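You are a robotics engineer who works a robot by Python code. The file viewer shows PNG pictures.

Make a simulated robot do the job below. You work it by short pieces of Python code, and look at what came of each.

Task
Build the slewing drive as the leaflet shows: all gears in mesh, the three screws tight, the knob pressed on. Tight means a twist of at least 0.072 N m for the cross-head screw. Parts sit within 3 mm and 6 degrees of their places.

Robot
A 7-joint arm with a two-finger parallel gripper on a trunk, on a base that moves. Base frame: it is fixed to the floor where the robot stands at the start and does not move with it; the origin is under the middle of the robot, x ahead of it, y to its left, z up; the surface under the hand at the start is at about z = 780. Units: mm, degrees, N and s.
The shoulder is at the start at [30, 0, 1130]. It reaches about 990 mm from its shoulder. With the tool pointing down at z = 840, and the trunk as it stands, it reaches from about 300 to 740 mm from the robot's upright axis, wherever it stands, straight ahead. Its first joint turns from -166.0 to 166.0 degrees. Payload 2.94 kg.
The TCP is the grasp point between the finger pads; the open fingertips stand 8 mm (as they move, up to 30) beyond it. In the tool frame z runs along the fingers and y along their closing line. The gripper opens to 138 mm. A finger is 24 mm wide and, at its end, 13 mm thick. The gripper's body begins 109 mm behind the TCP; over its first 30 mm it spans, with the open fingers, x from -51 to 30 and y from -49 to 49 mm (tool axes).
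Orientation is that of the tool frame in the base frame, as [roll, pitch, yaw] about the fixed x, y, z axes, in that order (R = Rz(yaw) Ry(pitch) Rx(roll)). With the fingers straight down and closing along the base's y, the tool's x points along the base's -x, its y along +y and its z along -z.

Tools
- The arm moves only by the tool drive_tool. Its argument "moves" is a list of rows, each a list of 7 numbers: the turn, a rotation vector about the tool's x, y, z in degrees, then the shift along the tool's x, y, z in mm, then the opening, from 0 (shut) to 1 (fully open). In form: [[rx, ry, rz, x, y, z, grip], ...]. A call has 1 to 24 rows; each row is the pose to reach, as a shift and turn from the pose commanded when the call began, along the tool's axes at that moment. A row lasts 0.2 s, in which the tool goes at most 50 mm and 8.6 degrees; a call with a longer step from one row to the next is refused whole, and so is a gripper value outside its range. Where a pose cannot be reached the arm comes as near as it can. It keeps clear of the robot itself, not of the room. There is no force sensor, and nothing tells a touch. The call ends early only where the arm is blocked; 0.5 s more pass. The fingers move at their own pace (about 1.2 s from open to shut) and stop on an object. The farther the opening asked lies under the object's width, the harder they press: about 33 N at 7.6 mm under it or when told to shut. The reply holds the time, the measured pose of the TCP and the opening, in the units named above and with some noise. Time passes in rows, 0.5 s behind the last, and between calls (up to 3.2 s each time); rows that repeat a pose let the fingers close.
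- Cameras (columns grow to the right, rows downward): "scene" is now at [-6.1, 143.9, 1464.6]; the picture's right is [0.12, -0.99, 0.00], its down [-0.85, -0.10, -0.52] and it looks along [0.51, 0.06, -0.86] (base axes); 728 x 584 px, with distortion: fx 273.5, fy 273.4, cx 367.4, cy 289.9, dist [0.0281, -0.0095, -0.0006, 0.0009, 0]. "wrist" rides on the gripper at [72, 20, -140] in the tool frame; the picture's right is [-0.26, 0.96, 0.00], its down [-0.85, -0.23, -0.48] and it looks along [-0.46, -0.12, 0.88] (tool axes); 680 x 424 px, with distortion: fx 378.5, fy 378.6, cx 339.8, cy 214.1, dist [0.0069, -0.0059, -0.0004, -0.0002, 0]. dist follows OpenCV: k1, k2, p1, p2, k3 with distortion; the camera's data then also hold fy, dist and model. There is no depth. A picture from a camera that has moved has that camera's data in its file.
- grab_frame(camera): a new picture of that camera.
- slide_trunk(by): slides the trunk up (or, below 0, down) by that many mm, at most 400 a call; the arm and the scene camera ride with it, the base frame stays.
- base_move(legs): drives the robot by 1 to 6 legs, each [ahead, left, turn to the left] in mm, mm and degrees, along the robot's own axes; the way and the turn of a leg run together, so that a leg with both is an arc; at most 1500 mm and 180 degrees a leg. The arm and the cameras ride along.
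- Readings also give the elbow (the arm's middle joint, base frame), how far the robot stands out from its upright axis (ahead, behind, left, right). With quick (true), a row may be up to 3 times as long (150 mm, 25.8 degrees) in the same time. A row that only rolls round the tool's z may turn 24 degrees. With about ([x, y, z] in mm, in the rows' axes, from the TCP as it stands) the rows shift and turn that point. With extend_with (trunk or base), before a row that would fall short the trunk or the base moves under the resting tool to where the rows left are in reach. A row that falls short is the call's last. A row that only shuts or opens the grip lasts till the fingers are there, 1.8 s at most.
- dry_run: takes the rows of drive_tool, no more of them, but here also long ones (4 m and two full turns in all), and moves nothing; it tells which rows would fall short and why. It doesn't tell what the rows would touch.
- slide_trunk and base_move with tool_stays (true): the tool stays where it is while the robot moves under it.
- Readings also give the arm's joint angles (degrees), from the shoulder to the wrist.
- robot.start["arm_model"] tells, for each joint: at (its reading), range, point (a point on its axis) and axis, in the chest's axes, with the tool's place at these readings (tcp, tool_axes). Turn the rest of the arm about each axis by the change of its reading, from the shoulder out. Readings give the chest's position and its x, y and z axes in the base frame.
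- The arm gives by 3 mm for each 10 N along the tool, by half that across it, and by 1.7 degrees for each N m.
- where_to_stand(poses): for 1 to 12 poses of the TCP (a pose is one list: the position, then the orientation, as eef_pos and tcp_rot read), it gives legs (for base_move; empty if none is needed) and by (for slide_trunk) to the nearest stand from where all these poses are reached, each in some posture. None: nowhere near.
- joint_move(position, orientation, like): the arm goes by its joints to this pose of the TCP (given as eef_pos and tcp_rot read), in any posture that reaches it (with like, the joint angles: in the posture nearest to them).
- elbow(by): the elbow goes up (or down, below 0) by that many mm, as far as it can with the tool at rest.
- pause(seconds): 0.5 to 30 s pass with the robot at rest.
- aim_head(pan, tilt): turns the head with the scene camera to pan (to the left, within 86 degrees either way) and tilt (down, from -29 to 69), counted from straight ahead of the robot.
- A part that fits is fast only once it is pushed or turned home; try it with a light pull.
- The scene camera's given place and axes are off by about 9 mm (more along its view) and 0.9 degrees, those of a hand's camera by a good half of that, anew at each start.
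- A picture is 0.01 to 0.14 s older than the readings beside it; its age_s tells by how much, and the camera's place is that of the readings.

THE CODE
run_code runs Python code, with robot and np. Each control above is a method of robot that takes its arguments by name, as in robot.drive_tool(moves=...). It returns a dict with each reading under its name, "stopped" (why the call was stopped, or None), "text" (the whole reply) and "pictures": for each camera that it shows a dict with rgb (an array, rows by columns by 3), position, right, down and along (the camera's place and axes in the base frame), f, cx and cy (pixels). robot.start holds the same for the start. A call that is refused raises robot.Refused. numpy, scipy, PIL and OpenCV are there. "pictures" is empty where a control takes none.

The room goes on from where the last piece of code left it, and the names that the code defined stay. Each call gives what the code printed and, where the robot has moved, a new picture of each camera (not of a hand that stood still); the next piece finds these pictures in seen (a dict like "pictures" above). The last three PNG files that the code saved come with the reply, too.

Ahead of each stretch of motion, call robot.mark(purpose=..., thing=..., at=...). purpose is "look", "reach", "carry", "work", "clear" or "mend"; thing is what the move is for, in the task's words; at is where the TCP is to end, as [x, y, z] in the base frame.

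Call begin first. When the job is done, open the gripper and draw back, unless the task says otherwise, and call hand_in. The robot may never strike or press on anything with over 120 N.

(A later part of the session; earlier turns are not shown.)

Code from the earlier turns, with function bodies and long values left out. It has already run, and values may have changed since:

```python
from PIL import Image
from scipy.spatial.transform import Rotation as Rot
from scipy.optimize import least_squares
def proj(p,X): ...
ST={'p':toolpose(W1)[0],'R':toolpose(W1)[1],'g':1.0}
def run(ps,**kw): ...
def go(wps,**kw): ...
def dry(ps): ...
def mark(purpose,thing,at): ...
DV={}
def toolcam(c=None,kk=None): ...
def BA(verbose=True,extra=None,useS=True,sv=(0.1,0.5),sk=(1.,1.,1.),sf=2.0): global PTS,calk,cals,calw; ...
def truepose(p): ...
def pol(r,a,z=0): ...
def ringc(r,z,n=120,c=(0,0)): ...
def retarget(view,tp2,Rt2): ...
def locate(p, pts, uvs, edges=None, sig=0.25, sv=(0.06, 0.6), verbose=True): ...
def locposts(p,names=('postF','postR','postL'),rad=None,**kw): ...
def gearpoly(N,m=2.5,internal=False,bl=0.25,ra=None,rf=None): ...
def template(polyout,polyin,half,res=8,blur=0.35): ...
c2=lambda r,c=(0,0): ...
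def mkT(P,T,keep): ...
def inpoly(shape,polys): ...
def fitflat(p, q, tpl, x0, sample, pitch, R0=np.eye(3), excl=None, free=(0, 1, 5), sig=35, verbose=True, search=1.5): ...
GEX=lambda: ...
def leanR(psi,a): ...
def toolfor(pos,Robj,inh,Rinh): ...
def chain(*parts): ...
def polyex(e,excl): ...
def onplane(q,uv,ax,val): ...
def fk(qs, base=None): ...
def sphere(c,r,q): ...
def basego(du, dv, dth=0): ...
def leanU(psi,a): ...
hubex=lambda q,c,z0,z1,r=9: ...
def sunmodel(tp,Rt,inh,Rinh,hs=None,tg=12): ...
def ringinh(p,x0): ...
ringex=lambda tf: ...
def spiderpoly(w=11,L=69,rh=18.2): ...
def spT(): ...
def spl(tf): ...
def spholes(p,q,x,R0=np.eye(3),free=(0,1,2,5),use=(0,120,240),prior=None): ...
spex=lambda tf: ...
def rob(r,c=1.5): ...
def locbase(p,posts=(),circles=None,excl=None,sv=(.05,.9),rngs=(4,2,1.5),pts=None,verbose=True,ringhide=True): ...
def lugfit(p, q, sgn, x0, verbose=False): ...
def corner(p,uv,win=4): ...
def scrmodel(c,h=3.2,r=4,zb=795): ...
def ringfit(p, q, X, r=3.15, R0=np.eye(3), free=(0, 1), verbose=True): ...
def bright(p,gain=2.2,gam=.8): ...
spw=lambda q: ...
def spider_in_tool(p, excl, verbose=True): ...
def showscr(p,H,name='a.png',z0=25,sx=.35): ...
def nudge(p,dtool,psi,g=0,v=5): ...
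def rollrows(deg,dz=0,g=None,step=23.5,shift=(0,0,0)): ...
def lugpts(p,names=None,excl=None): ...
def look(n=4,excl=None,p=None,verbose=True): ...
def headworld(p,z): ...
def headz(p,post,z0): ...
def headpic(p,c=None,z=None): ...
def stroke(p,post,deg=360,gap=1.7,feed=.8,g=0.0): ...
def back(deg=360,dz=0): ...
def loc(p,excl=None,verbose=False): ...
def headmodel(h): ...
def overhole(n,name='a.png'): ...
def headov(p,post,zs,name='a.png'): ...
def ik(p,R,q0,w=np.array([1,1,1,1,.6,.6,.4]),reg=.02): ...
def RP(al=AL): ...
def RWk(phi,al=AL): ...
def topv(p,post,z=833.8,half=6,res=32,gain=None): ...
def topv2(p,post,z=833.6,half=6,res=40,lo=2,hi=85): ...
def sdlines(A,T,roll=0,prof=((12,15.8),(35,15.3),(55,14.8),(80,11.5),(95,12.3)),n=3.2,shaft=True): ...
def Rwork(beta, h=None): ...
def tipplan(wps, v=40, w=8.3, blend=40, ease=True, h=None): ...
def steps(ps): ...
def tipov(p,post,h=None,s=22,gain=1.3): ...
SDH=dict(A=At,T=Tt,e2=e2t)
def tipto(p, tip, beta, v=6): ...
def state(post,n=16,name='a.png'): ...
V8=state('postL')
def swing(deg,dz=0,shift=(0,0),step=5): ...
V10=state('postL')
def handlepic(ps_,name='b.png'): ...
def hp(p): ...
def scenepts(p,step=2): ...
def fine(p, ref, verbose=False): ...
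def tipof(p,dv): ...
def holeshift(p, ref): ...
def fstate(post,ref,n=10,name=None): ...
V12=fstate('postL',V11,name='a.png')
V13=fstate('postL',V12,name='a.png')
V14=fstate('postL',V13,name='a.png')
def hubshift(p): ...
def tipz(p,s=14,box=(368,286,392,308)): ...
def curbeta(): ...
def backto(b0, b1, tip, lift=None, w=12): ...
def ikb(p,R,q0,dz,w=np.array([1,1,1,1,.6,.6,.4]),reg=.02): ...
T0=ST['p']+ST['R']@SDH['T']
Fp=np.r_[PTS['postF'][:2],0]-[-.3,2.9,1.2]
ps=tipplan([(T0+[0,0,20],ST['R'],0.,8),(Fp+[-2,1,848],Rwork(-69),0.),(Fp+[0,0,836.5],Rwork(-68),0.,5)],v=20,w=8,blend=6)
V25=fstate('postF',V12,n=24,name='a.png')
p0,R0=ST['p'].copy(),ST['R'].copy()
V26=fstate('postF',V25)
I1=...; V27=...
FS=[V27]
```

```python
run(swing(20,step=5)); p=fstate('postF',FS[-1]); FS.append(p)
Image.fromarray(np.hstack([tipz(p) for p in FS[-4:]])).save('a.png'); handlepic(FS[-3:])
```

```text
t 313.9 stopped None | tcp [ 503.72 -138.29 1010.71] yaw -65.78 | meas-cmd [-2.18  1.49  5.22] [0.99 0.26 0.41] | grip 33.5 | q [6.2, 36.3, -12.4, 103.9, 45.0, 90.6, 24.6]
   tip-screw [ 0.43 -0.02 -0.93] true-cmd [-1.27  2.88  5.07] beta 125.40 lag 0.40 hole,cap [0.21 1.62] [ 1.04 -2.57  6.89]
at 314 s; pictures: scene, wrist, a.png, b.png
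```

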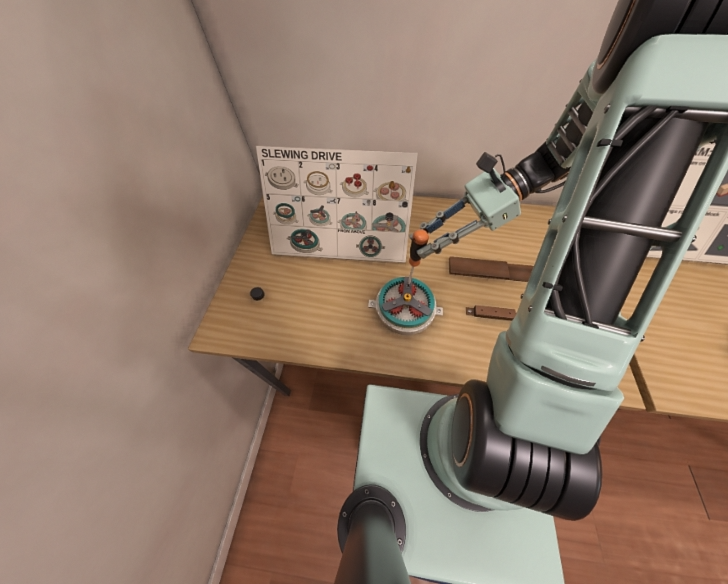

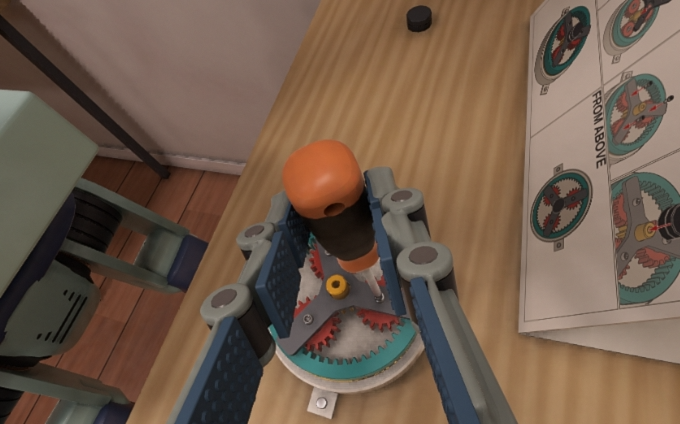

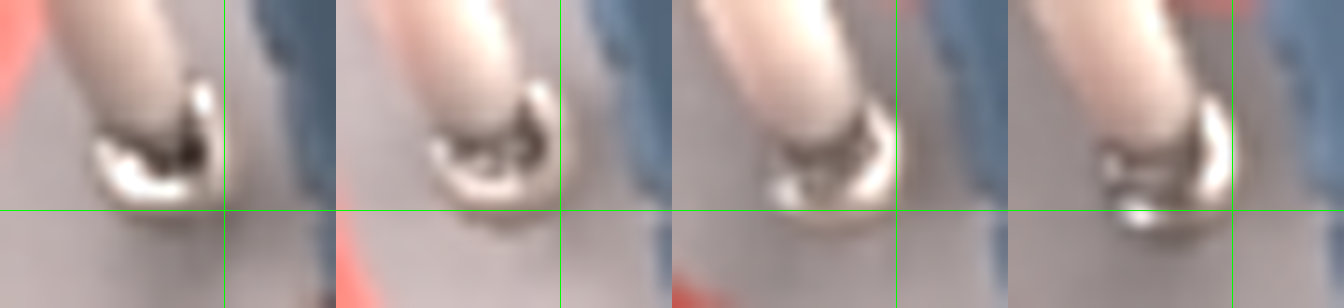

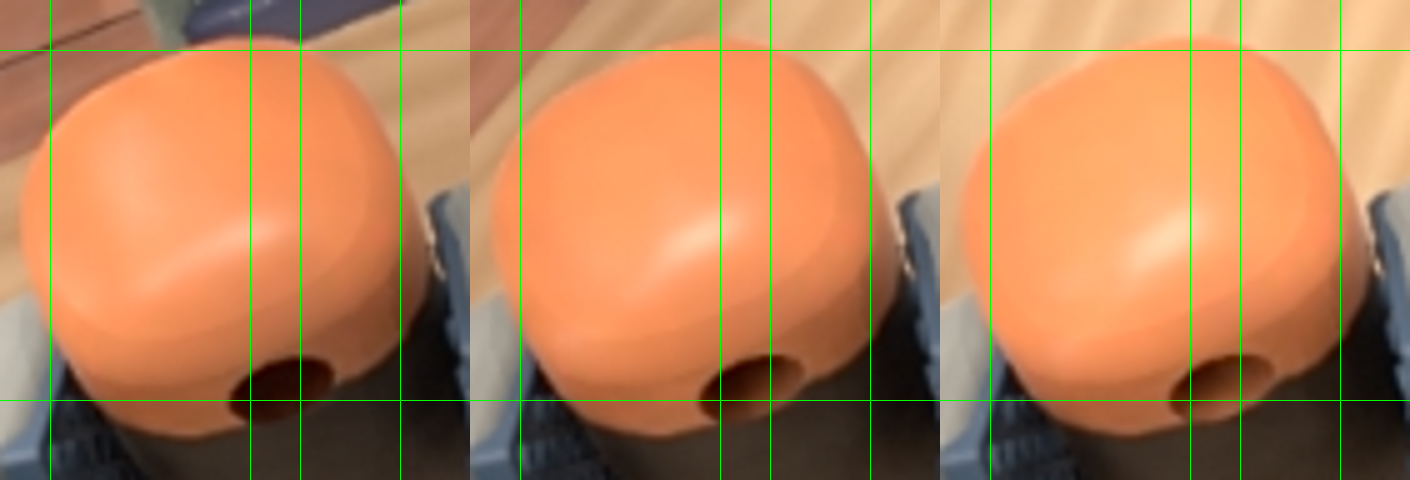

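```python
sw=swing(22,step=5.5); dry(sw); run(sw); p=fstate('postF',FS[-1]); FS.append(p)
Image.fromarray(np.hstack([tipz(p) for p in FS[-4:]])).save('a.png'); handlepic(FS[-3:])
```

```text
every row is in reach
t 315.1 stopped None | tcp [ 497.85 -138.5  1009.89] yaw -87.47 | meas-cmd [-0.59  2.92  4.4 ] [ 0.91 -0.05  0.71] | grip 33.5 | q [8.9, 27.7, -15.3, 120.5, 56.9, 79.5, 26.2]
   tip-screw [ 0.59  0.3  -0.73] true-cmd [-1.11  3.2   5.27] beta 103.71 lag 0.71 hole,cap [1.13 1.82] [ 1.31 -2.69  6.38]
at 315 s; pictures: scene, wrist, a.png, b.png
```

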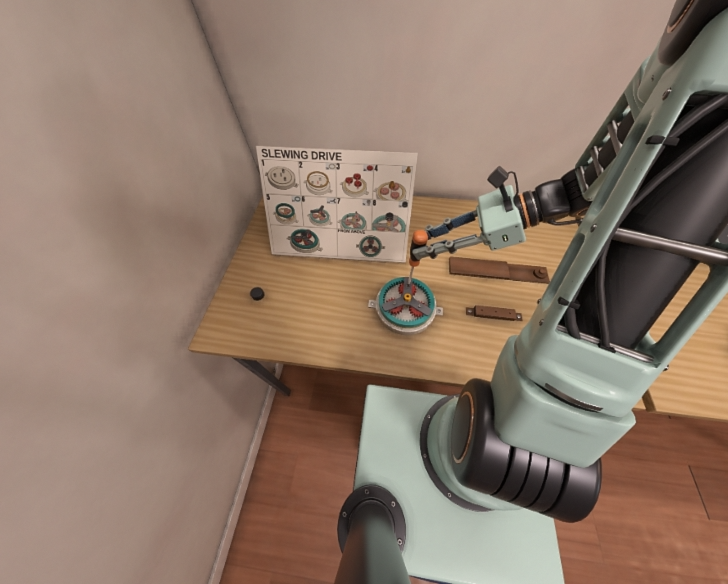

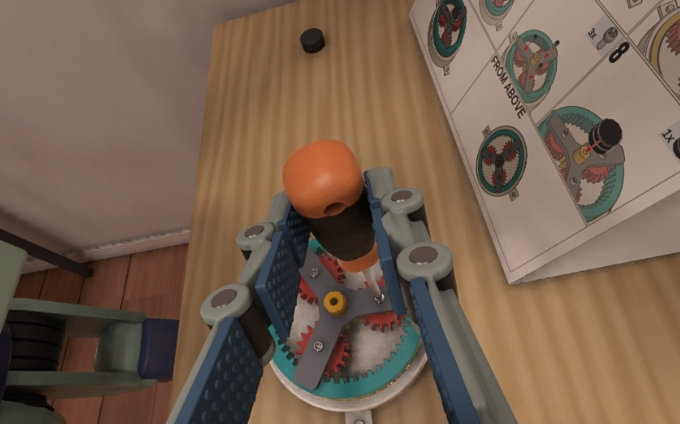

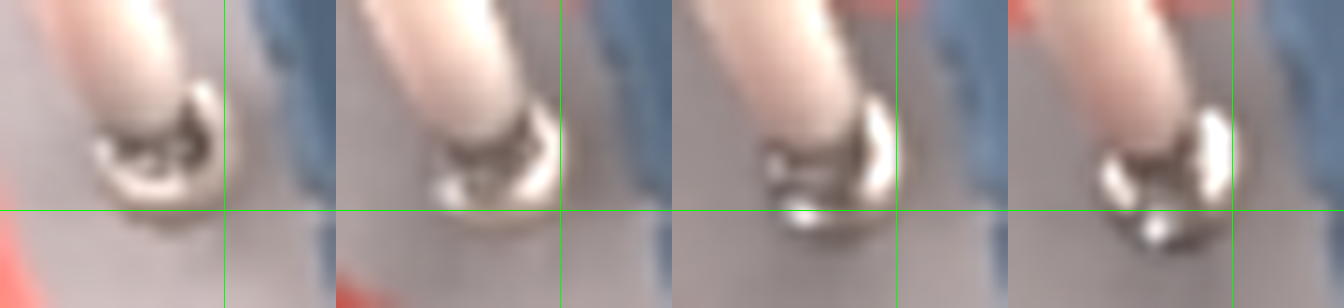

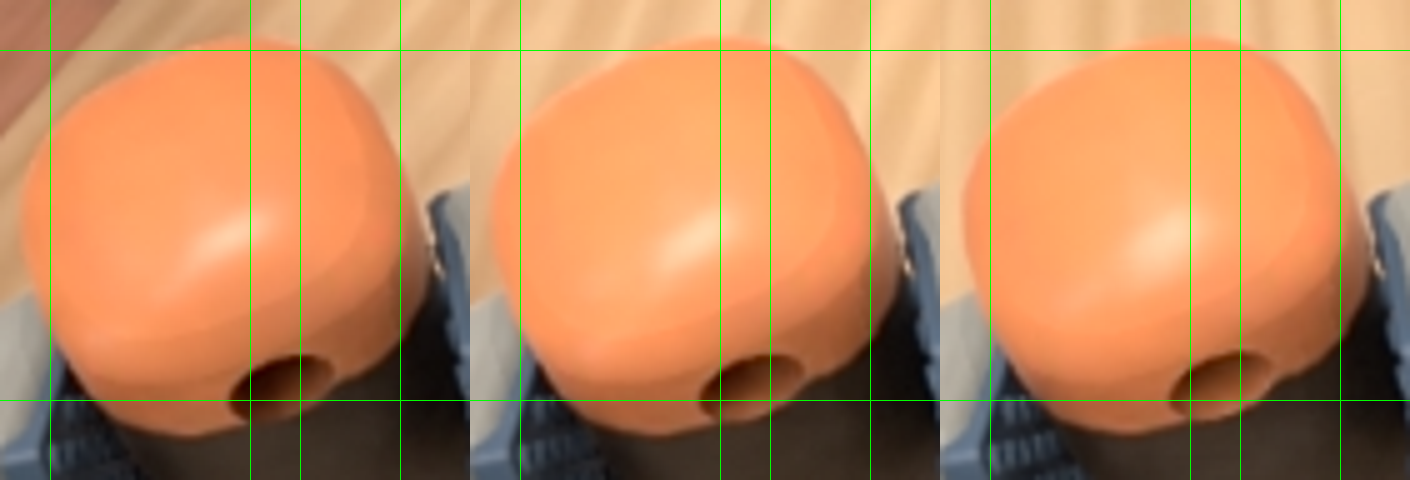

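```python
mark('work','screw 1 with the screwdriver',np.r_[PTS['postR'][:2],831.5]-Rwork(-110)@SDH['T'])
T0=ST['p']+ST['R']@SDH['T']; Rp=np.r_[PTS['postR'][:2],0]-[-1.0,2.9,1.2]
ps=tipplan([(T0+[0,0,20],ST['R'],0.,9),((T0+Rp)/2*[1,1,0]+[2,-4,852],Rwork(-185),0.),(Rp+[0,0,848],Rwork(-112),0.),(Rp+[0,0,836.5],Rwork(-110),0.,5)],v=20,w=12,blend=5); print(len(ps),steps(ps))
run(ps,quick=True)
V30=fstate('postR',V14,n=24,name='a.png')
Image.fromarray(np.hstack([topv(V30,n,833.3) for n in ('postL','postF','postR')])).save('b.png')
```

```text
18 (np.float64(8.66175585525923), np.float64(11.549007807012444))
t 318.9 stopped None | tcp [ 452.15 -135.3  1016.79] yaw 58.66 | meas-cmd [0.62 1.45 3.6 ] [ 0.3   0.01 -0.17] | grip 33.5 | q [-23.5, 38.5, 10.8, 97.2, -26.0, 99.3, -15.2]
   tip-screw [1.24 1.03 3.24] true-cmd [0.24 3.93 1.54] beta -110.16 lag -0.15 hole,cap [-0.8  0.3] [ 1.7   1.62 -2.12]
at 319 s; pictures: scene, wrist, a.png, b.png
```

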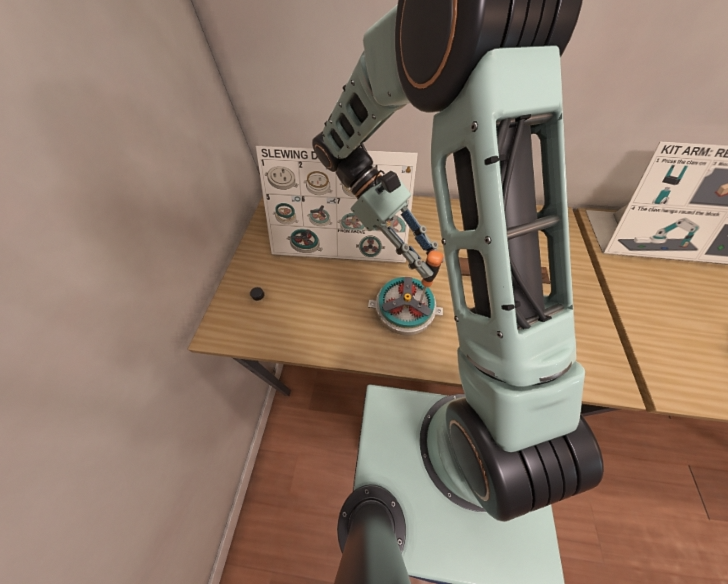

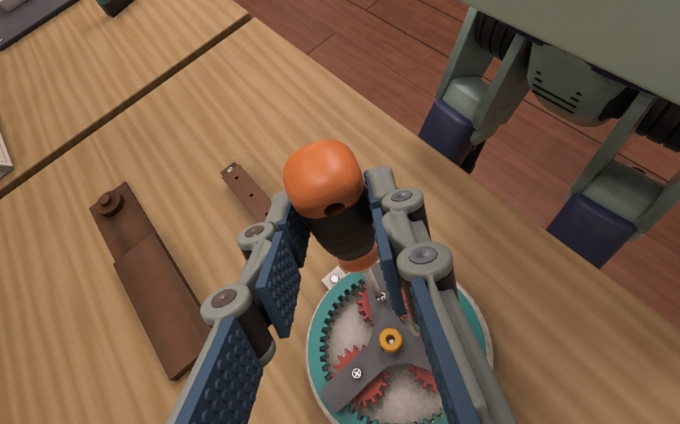

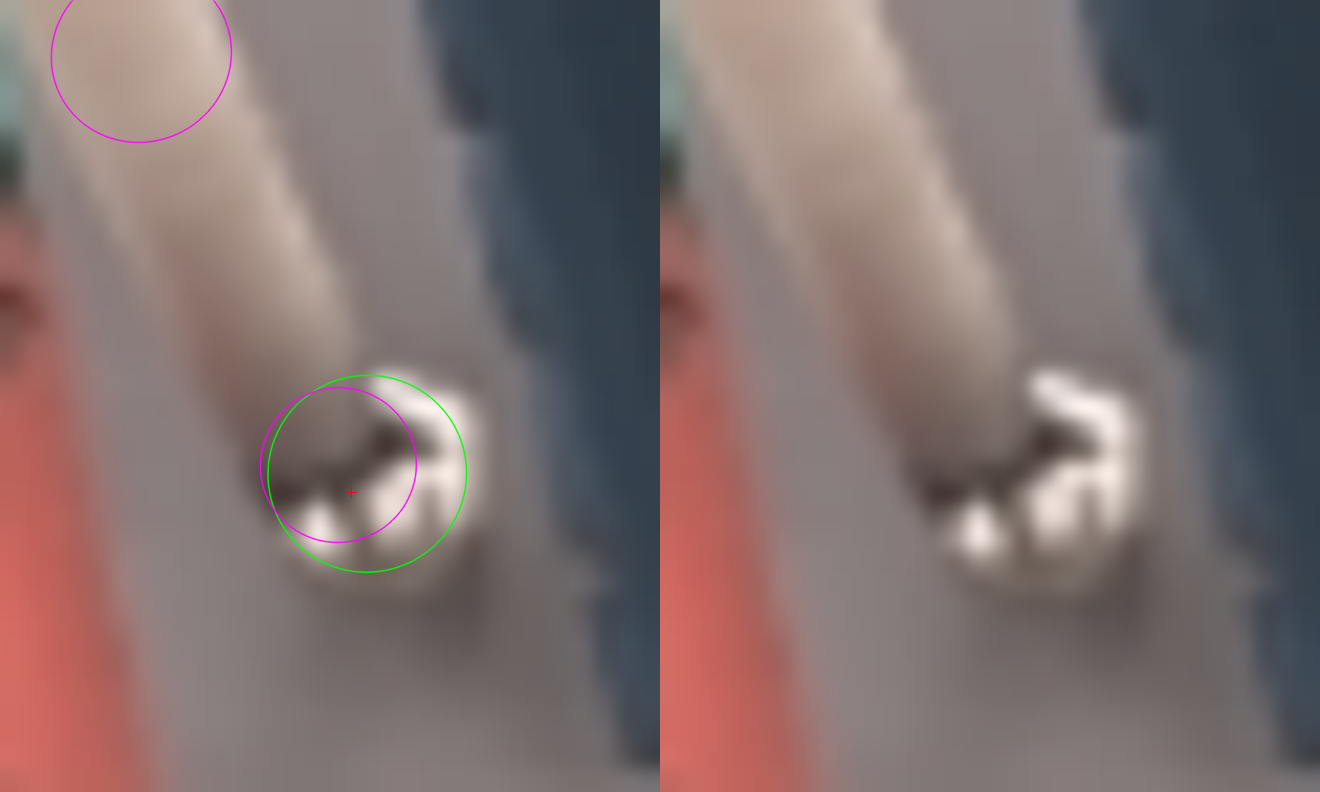

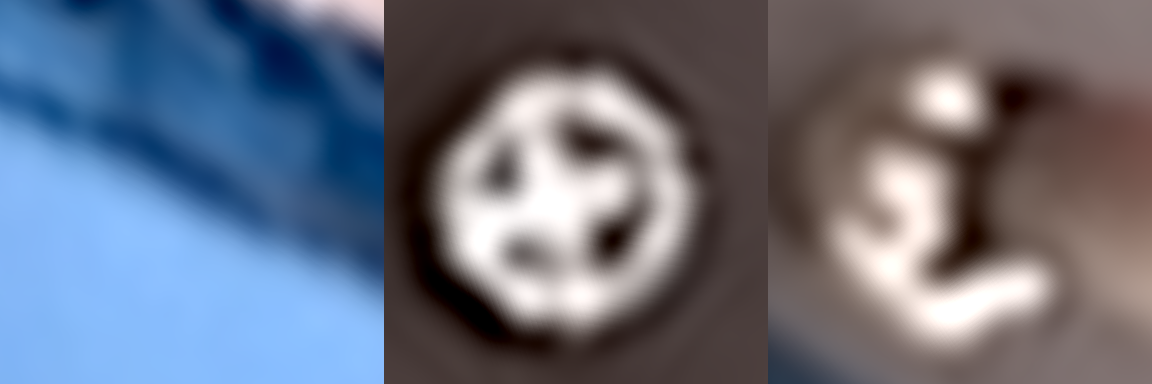

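```python
p0,R0=ST['p'].copy(),ST['R'].copy()
run([(p0+[-1.45,-.9,z],R0,0.) for z in (-.4,-2.2,-4.2,-6.2,-8.1)])
V31=fstate('postR',V30); I1=tipov(V31,'postR',s=14)
if np.hypot(*(V31['tip'][:2]-[-.2,.1]))<.9 and V31['tip'][2]<0:
    run(swing(22,step=4.5)); V32=fstate('postR',V31); I1=np.vstack([I1,tipov(V32,'postR',s=14)])
Image.fromarray(I1).save('a.png')
for d in (135,145): dry(swing(d,step=8))
```

```text
t 320.2 stopped None | tcp [ 449.   -134.68 1010.51] yaw 58.54 | meas-cmd [-1.08  2.97  5.42] [ 0.12  0.21 -0.28] | grip 33.5 | q [-23.6, 39.1, 10.7, 97.2, -26.0, 99.1, -14.7]
   tip-screw [-0.47  0.38 -0.71] true-cmd [-0.02  4.18  5.69] beta -110.26 lag -0.26 hole,cap [-0.07 -0.02] [ 1.71  1.72 -2.13]
t 321.6 stopped None | tcp [ 457.13 -141.39 1010.8 ] yaw 36.90 | meas-cmd [1.42 1.43 5.72] [0.54 0.55 0.07] | grip 33.5 | q [-17.5, 43.2, 6.6, 88.9, -14.6, 104.5, -9.4]
   tip-screw [-0.19  0.44 -0.95] true-cmd [0.26 4.24 5.45] beta -131.94 lag 0.06 hole,cap [-0.47  0.33] [ 2.71  1.05 -0.73]
every row is in reach
every row is in reach
at 322 s; pictures: scene, wrist, a.png
```

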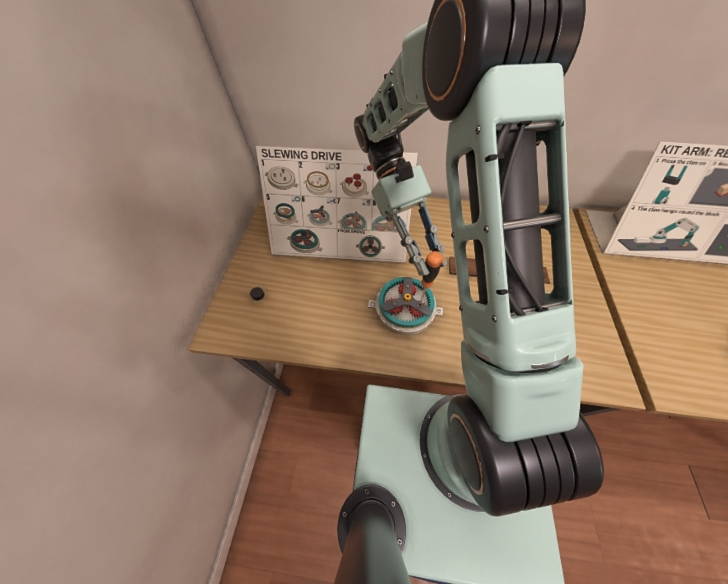

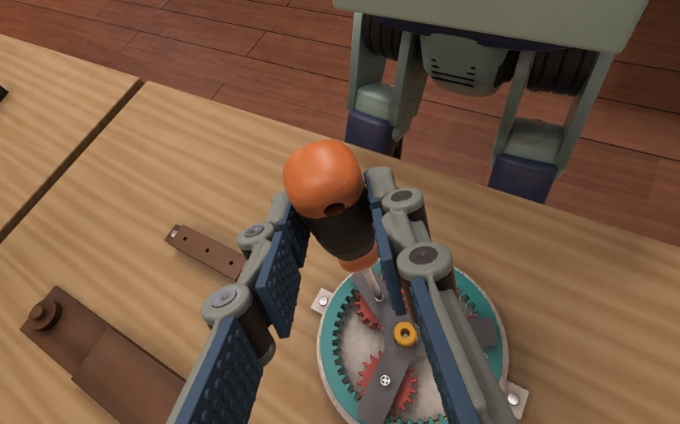

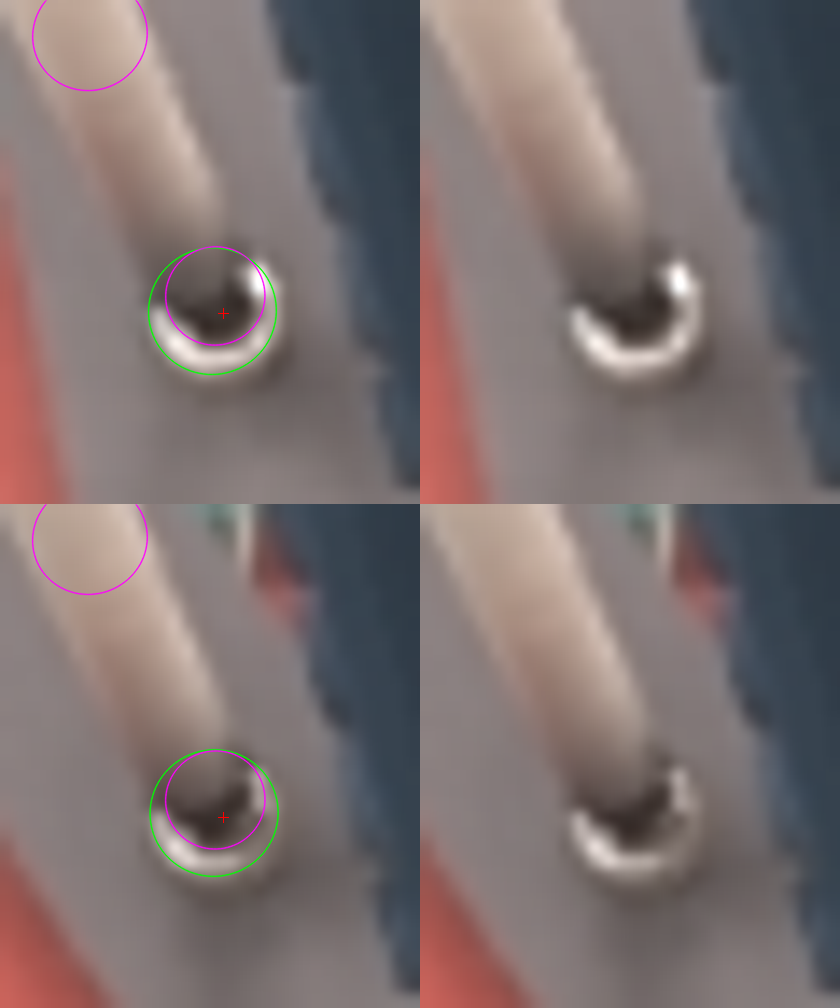

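```python
RS=[V32]
for d in (52,40,28,24):
    r=run(swing(d,step=7.5))
    p=fstate('postR',None); RS.append(p)
    if p['lag']>.55 or r['stopped'] or 'short' in r['text'] or p['tip'][2]>0.3: break
Image.fromarray(np.hstack([tipz(p) for p in RS])).save('a.png'); handlepic(RS[-3:])
```

```text
t 323.4 stopped None | tcp [ 458.33 -157.13 1011.17] yaw -14.92 | meas-cmd [-0.56  2.96  6.08] [1.1  0.45 0.27] | grip 33.5 | q [-1.3, 43.2, -2.8, 89.0, 14.0, 104.1, 8.2]
   tip-screw [-0.23  0.48 -1.4 ] true-cmd [0.22 4.28 5.  ] beta 176.25 lag 0.25 hole,cap [-0.38  0.13] [ 2.14 -2.78  4.29]
t 325.1 stopped None | tcp [ 450.77 -168.3  1010.04] yaw -55.01 | meas-cmd [-0.15  2.94  4.95] [1.09 0.03 0.18] | grip 33.5 | q [9.6, 34.5, -10.0, 106.9, 34.4, 92.5, 17.4]
   tip-screw [-0.11  0.56 -1.65] true-cmd [0.34 4.36 4.75] beta 136.23 lag 0.22 hole,cap [-0.91  1.03] [ 0.98 -3.21  6.62]
t 326.2 stopped None | tcp [ 440.93 -172.33 1011.16] yaw -82.97 | meas-cmd [-0.92  2.29  6.07] [ 1.21 -0.46  0.22] | grip 33.5 | q [15.5, 25.6, -15.0, 124.7, 48.5, 81.8, 19.6]
   tip-screw [ 0.14  0.62 -1.45] true-cmd [0.59 4.42 4.95] beta 108.24 lag 0.23 hole,cap [1.57 1.6 ] [ 1.45 -2.72  5.92]
t 327.4 stopped None | tcp [ 433.11 -171.68 1011.5 ] yaw -107.09 | meas-cmd [-0.44  2.13  6.41] [ 0.99 -0.38  0.1 ] | grip 33.5 | q [18.7, 16.5, -18.9, 141.4, 62.2, 71.7, 20.1]
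   tip-screw [ 0.3   0.35 -1.26] true-cmd [0.75 4.15 5.14] beta 84.10 lag 0.10 hole,cap [0.5  2.38] [ 1.53 -2.51  4.21]
at 327 s; pictures: scene, wrist, a.png, b.png
```

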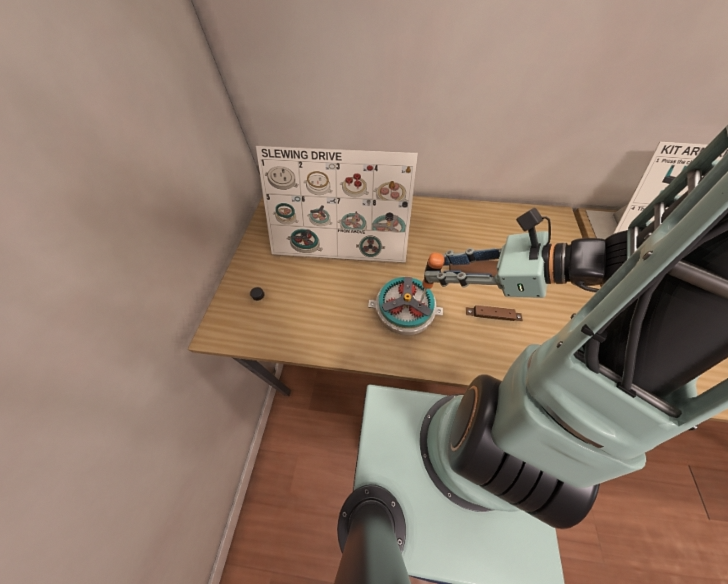

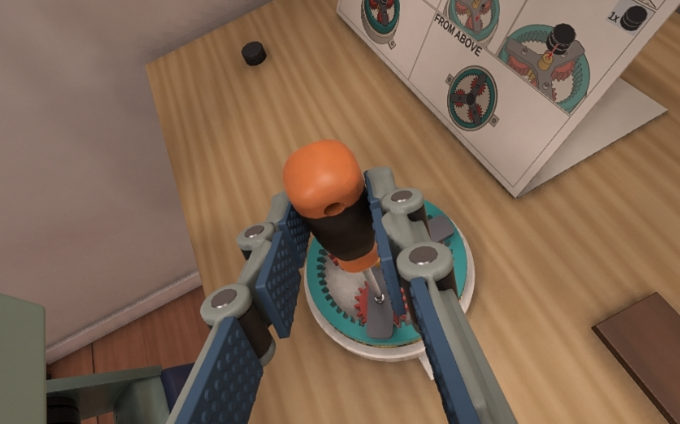

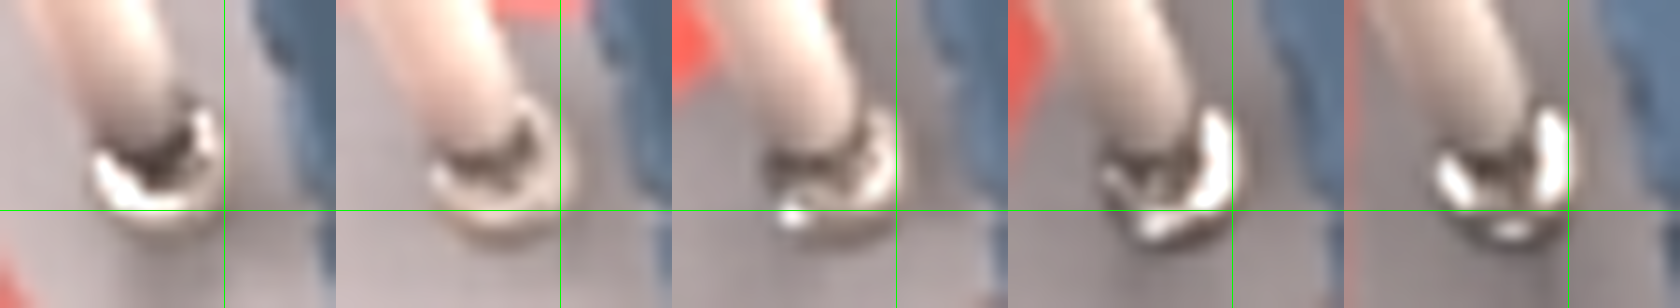

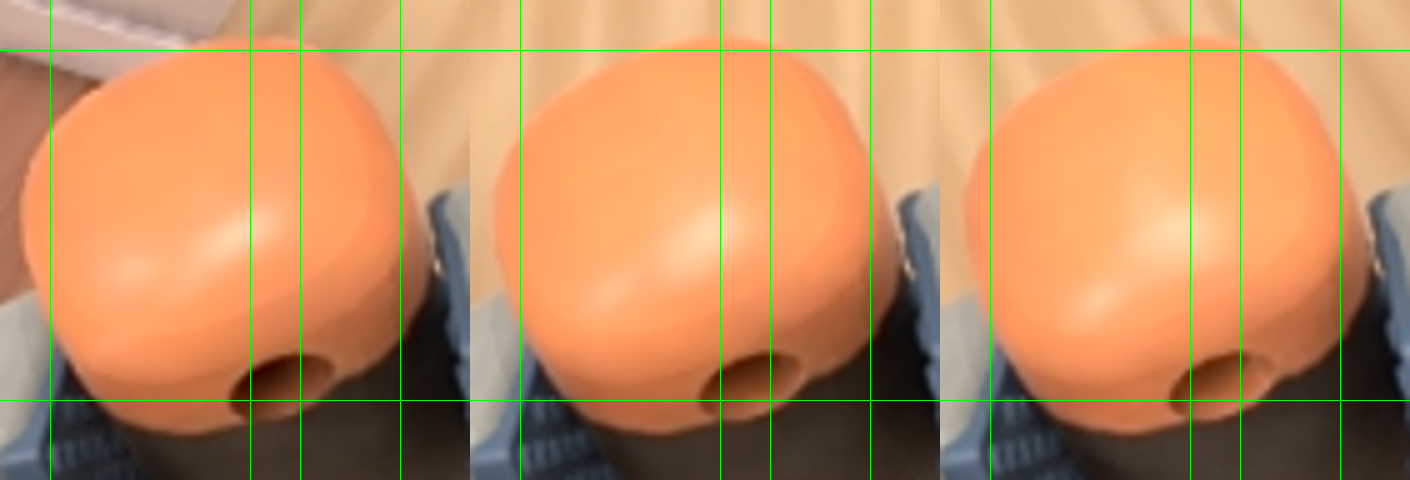

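```python
mark('work','screw 1 with the screwdriver',np.r_[PTS['postR'][:2],831.5]-Rwork(-92)@SDH['T'])
T0=ST['p']+ST['R']@SDH['T']; Rp=np.r_[PTS['postR'][:2],0]-[0.2,3.6,1.4]; b0=curbeta()-360
ps=tipplan([(T0+[0,0,14],ST['R'],0.,7),(Rp+[0,0,843],Rwork(b0+60),0.),(Rp+[0,0,843],Rwork(b0+120),0.),(Rp+[0,0,841],Rwork(-93),0.),(Rp+[0,0,836],Rwork(-92),0.,4)],v=20,w=12,blend=3); print(len(ps),steps(ps))
run(ps,quick=True)
V40=fstate('postR',V13,n=24,name='a.png')
Image.fromarray(np.hstack([topv(V40,n,833.3) for n in ('postL','postF','postR')])).save('b.png')
```

```text
20 (np.float64(6.815330972673223), np.float64(11.683424524582783))
t 331.7 stopped None | tcp [ 443.77 -133.38 1013.87] yaw 76.77 | meas-cmd [-0.78  1.67  1.38] [ 0.08  0.09 -0.06] | grip 33.5 | q [-27.0, 34.1, 15.2, 106.8, -35.2, 93.8, -18.2]
   tip-screw [-0.3  -1.43  2.1 ] true-cmd [-0.1   2.17  1.1 ] beta -92.04 lag -0.04 hole,cap [-1.24  2.39] [ 0.97  4.05 -3.81]
at 332 s; pictures: scene, wrist, a.png, b.png
```

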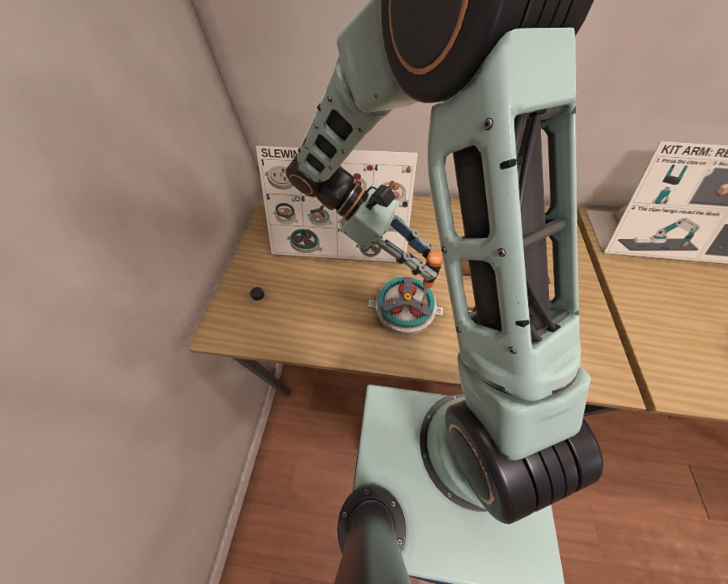

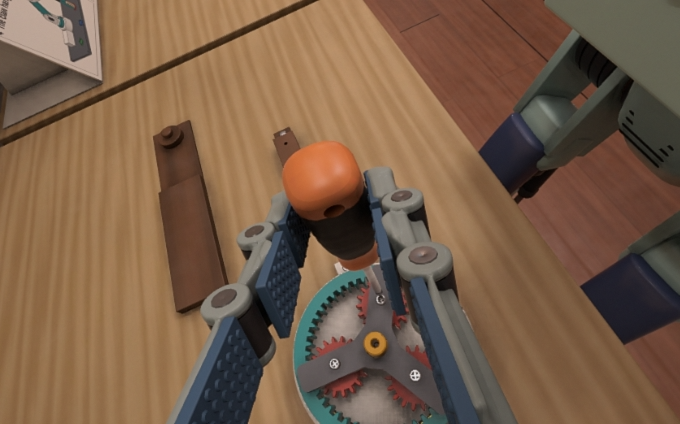

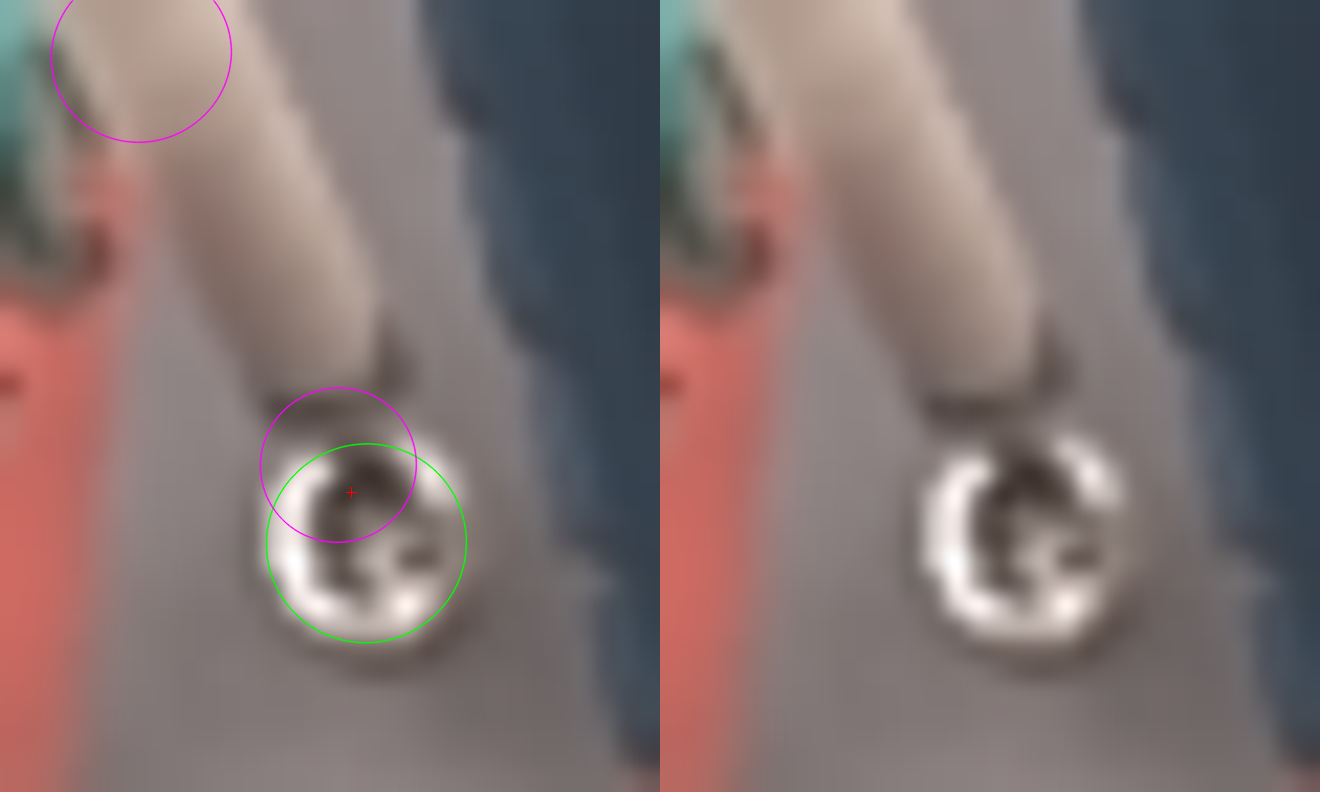

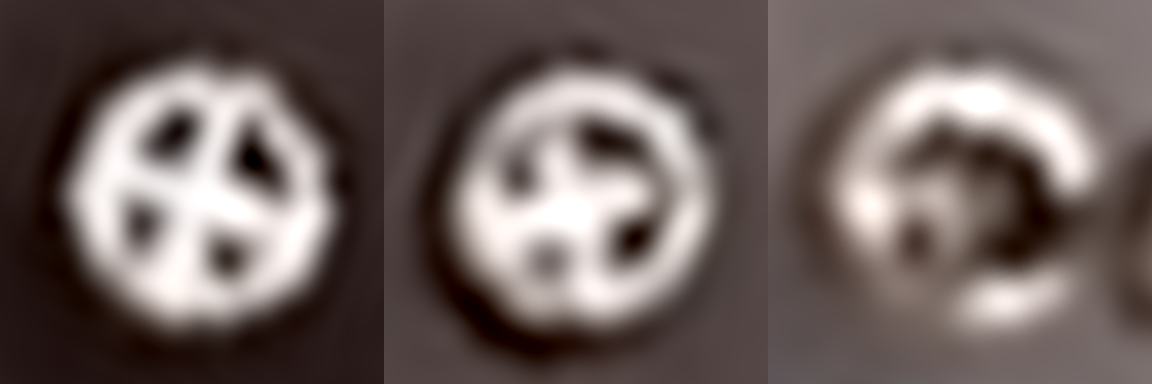

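```python
SDH0=dict(SDH)
def repivot(dpx,h):
    d=(h['T']-h['A'])/np.linalg.norm(h['T']-h['A']); Gp=h['A']+d*40; tc=toolcam(); want=proj(tc,h['T'])+dpx
    a=np.cross(d,[0,1,0]); a/=np.linalg.norm(a); b=np.cross(d,a)
    def mk(x): return Rot.from_rotvec(np.radians(x[0]*a+x[1]*b)).as_matrix()
    s=least_squares(lambda x:proj(tc,Gp+mk(x)@(h['T']-Gp))-want,[0,0]); M=mk(s.x); print('pivot',s.x)
    return dict(A=Gp+M@(h['A']-Gp),T=Gp+M@(h['T']-Gp),e2=M@h['e2'])
SDH=repivot(np.array([-.45,-4.4]),SDH0); dt=(SDH['T']-SDH['A'])/np.linalg.norm(SDH['T']-SDH['A']); print(SDH['T']-SDH0['T'])
tp,Rt=truepose(V40); print('tip-screw',tp+Rt@SDH['T']-np.r_[PTS['postR'][:2],833.6],'dir',Rt@dt*57.3)
a=tipov(V40,'postR',s=14); SD_=SDH; SDH=repivot(np.array([-.45,-.3]),SDH0); b=tipov(V8,'postL',s=14); c_=tipov(V10,'postL',s=14); print(tipof(V10,DV[V10['key']])-[440,-85.95,833.6,0],tipof(V13,DV[V13['key']])-[440,-85.95,833.6,0]); SDH=SD_
Image.fromarray(np.vstack([a,b])).save('a.png')
```

```text
pivot [ 0.12 -1.32]
[2.14 0.34 3.15]
tip-screw [-1.5  -5.07  2.15] dir [ -0.57  -1.18 -57.28]
pivot [-0.11 -0.11]
[  0.14  -0.47  -1.62 -48.11] [ -0.05  -0.57  -1.56 -84.84]
at 332 s; pictures: a.png
```

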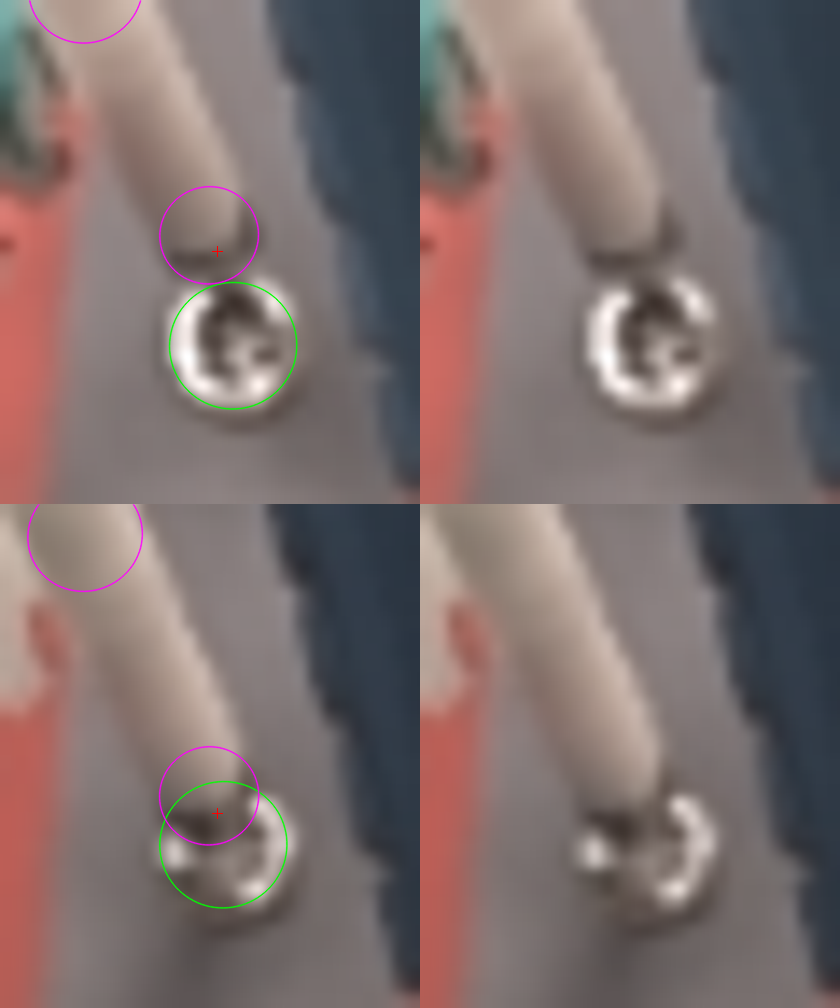

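```python
pc,Rc=tipto(V40,np.r_[PTS['postR'][:2]+[0,-.35],835.6],-90.5)
go([(pc,Rc,0.,3)])
V41=fstate('postR',V40,name='a.png')
```

```text
t 332.2 stopped None | tcp [ 443.85 -133.8  1014.5 ] yaw 78.43 | meas-cmd [0.08 0.1  1.66] [0.44 0.22 0.04] | grip 33.5 | q [-26.9, 32.6, 15.8, 108.2, -35.6, 92.2, -18.8]
   tip-screw [-0.83  0.25  1.95] true-cmd [-0.93  2.76  1.05] beta -90.44 lag 0.03 hole,cap [-0.96  2.4 ] [ 0.9   3.87 -3.65]
at 332 s; pictures: scene, wrist, a.png
```

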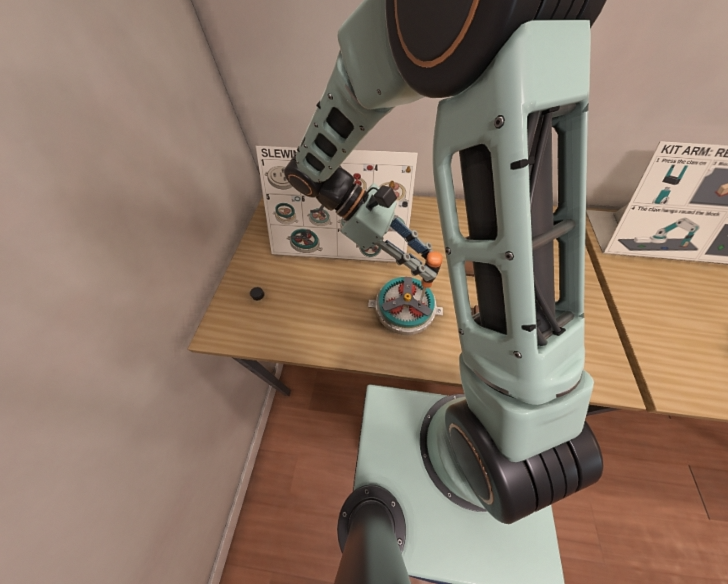

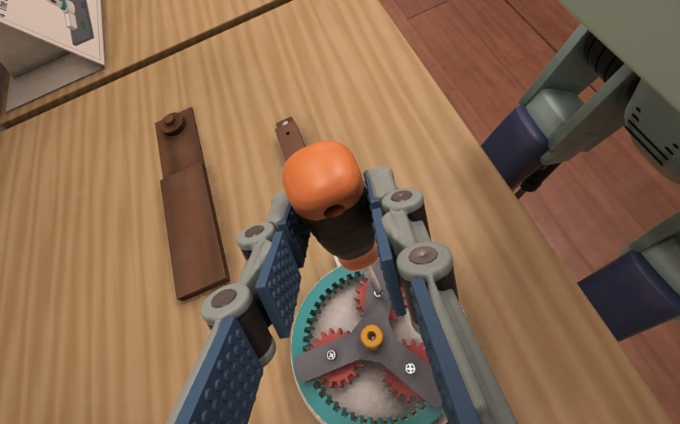

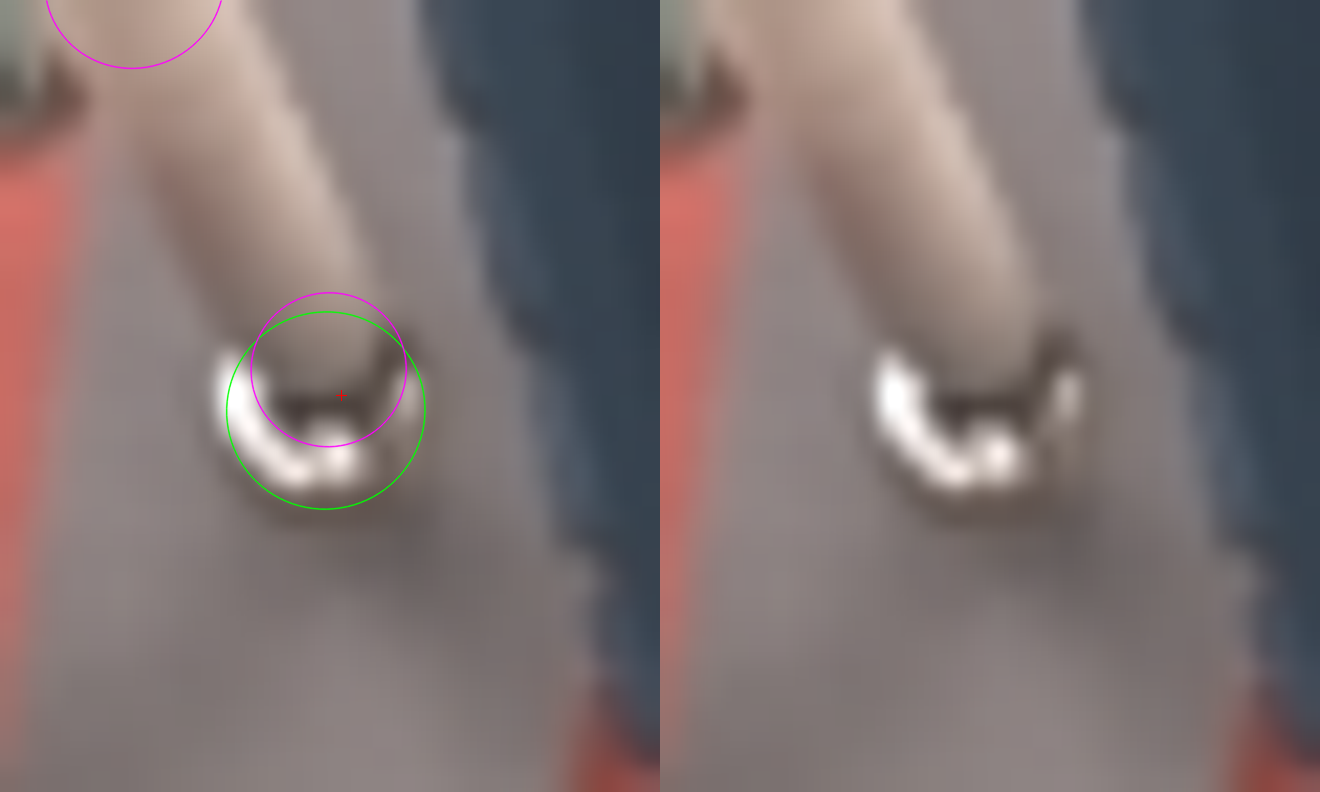

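```python
p0,R0=ST['p'].copy(),ST['R'].copy()
run([(p0+[.9,-.7,z],R0,0.) for z in (-.5,-2.5,-4.8,-7.0)])
V42=fstate('postR',V41); RS2=[V42]
if np.hypot(*(V42['tip'][:2]-[0,-.4]))<.9 and V42['tip'][2]<0:
    for d in (40,35):
        r=run(swing(d,step=6)); p=fstate('postR',RS2[-1]); RS2.append(p)
        if p['lag']>.5 or r['stopped'] or 'short' in r['text'] or p['tip'][2]>0.3: break
Image.fromarray(np.hstack([tipz(p,box=(368,282,392,304)) for p in RS2])).save('a.png'); handlepic(RS2[-3:])
```

```text
t 333.2 stopped None | tcp [ 445.69 -132.67 1011.14] yaw 78.33 | meas-cmd [1.01 1.93 5.31] [ 0.02  0.21 -0.05] | grip 33.5 | q [-27.0, 33.3, 15.6, 107.9, -35.8, 92.2, -18.6]
   tip-screw [ 0.13 -0.72 -0.85] true-cmd [-0.87  2.48  5.26] beta -90.54 lag -0.08 hole,cap [-1.09  2.53] [ 0.76  3.88 -3.69]
t 335.1 stopped None | tcp [ 454.7  -138.98 1011.45] yaw 39.01 | meas-cmd [-1.68  2.51  5.61] [0.1  0.81 0.64] | grip 33.5 | q [-17.6, 42.3, 7.8, 89.9, -16.0, 103.5, -9.4]
   tip-screw [-0.44 -0.24 -1.2 ] true-cmd [-1.45  2.96  4.9 ] beta -129.81 lag 0.66 hole,cap [-0.33  2.28] [ 2.44  2.56 -0.79]
at 335 s; pictures: scene, wrist, a.png, b.png
```

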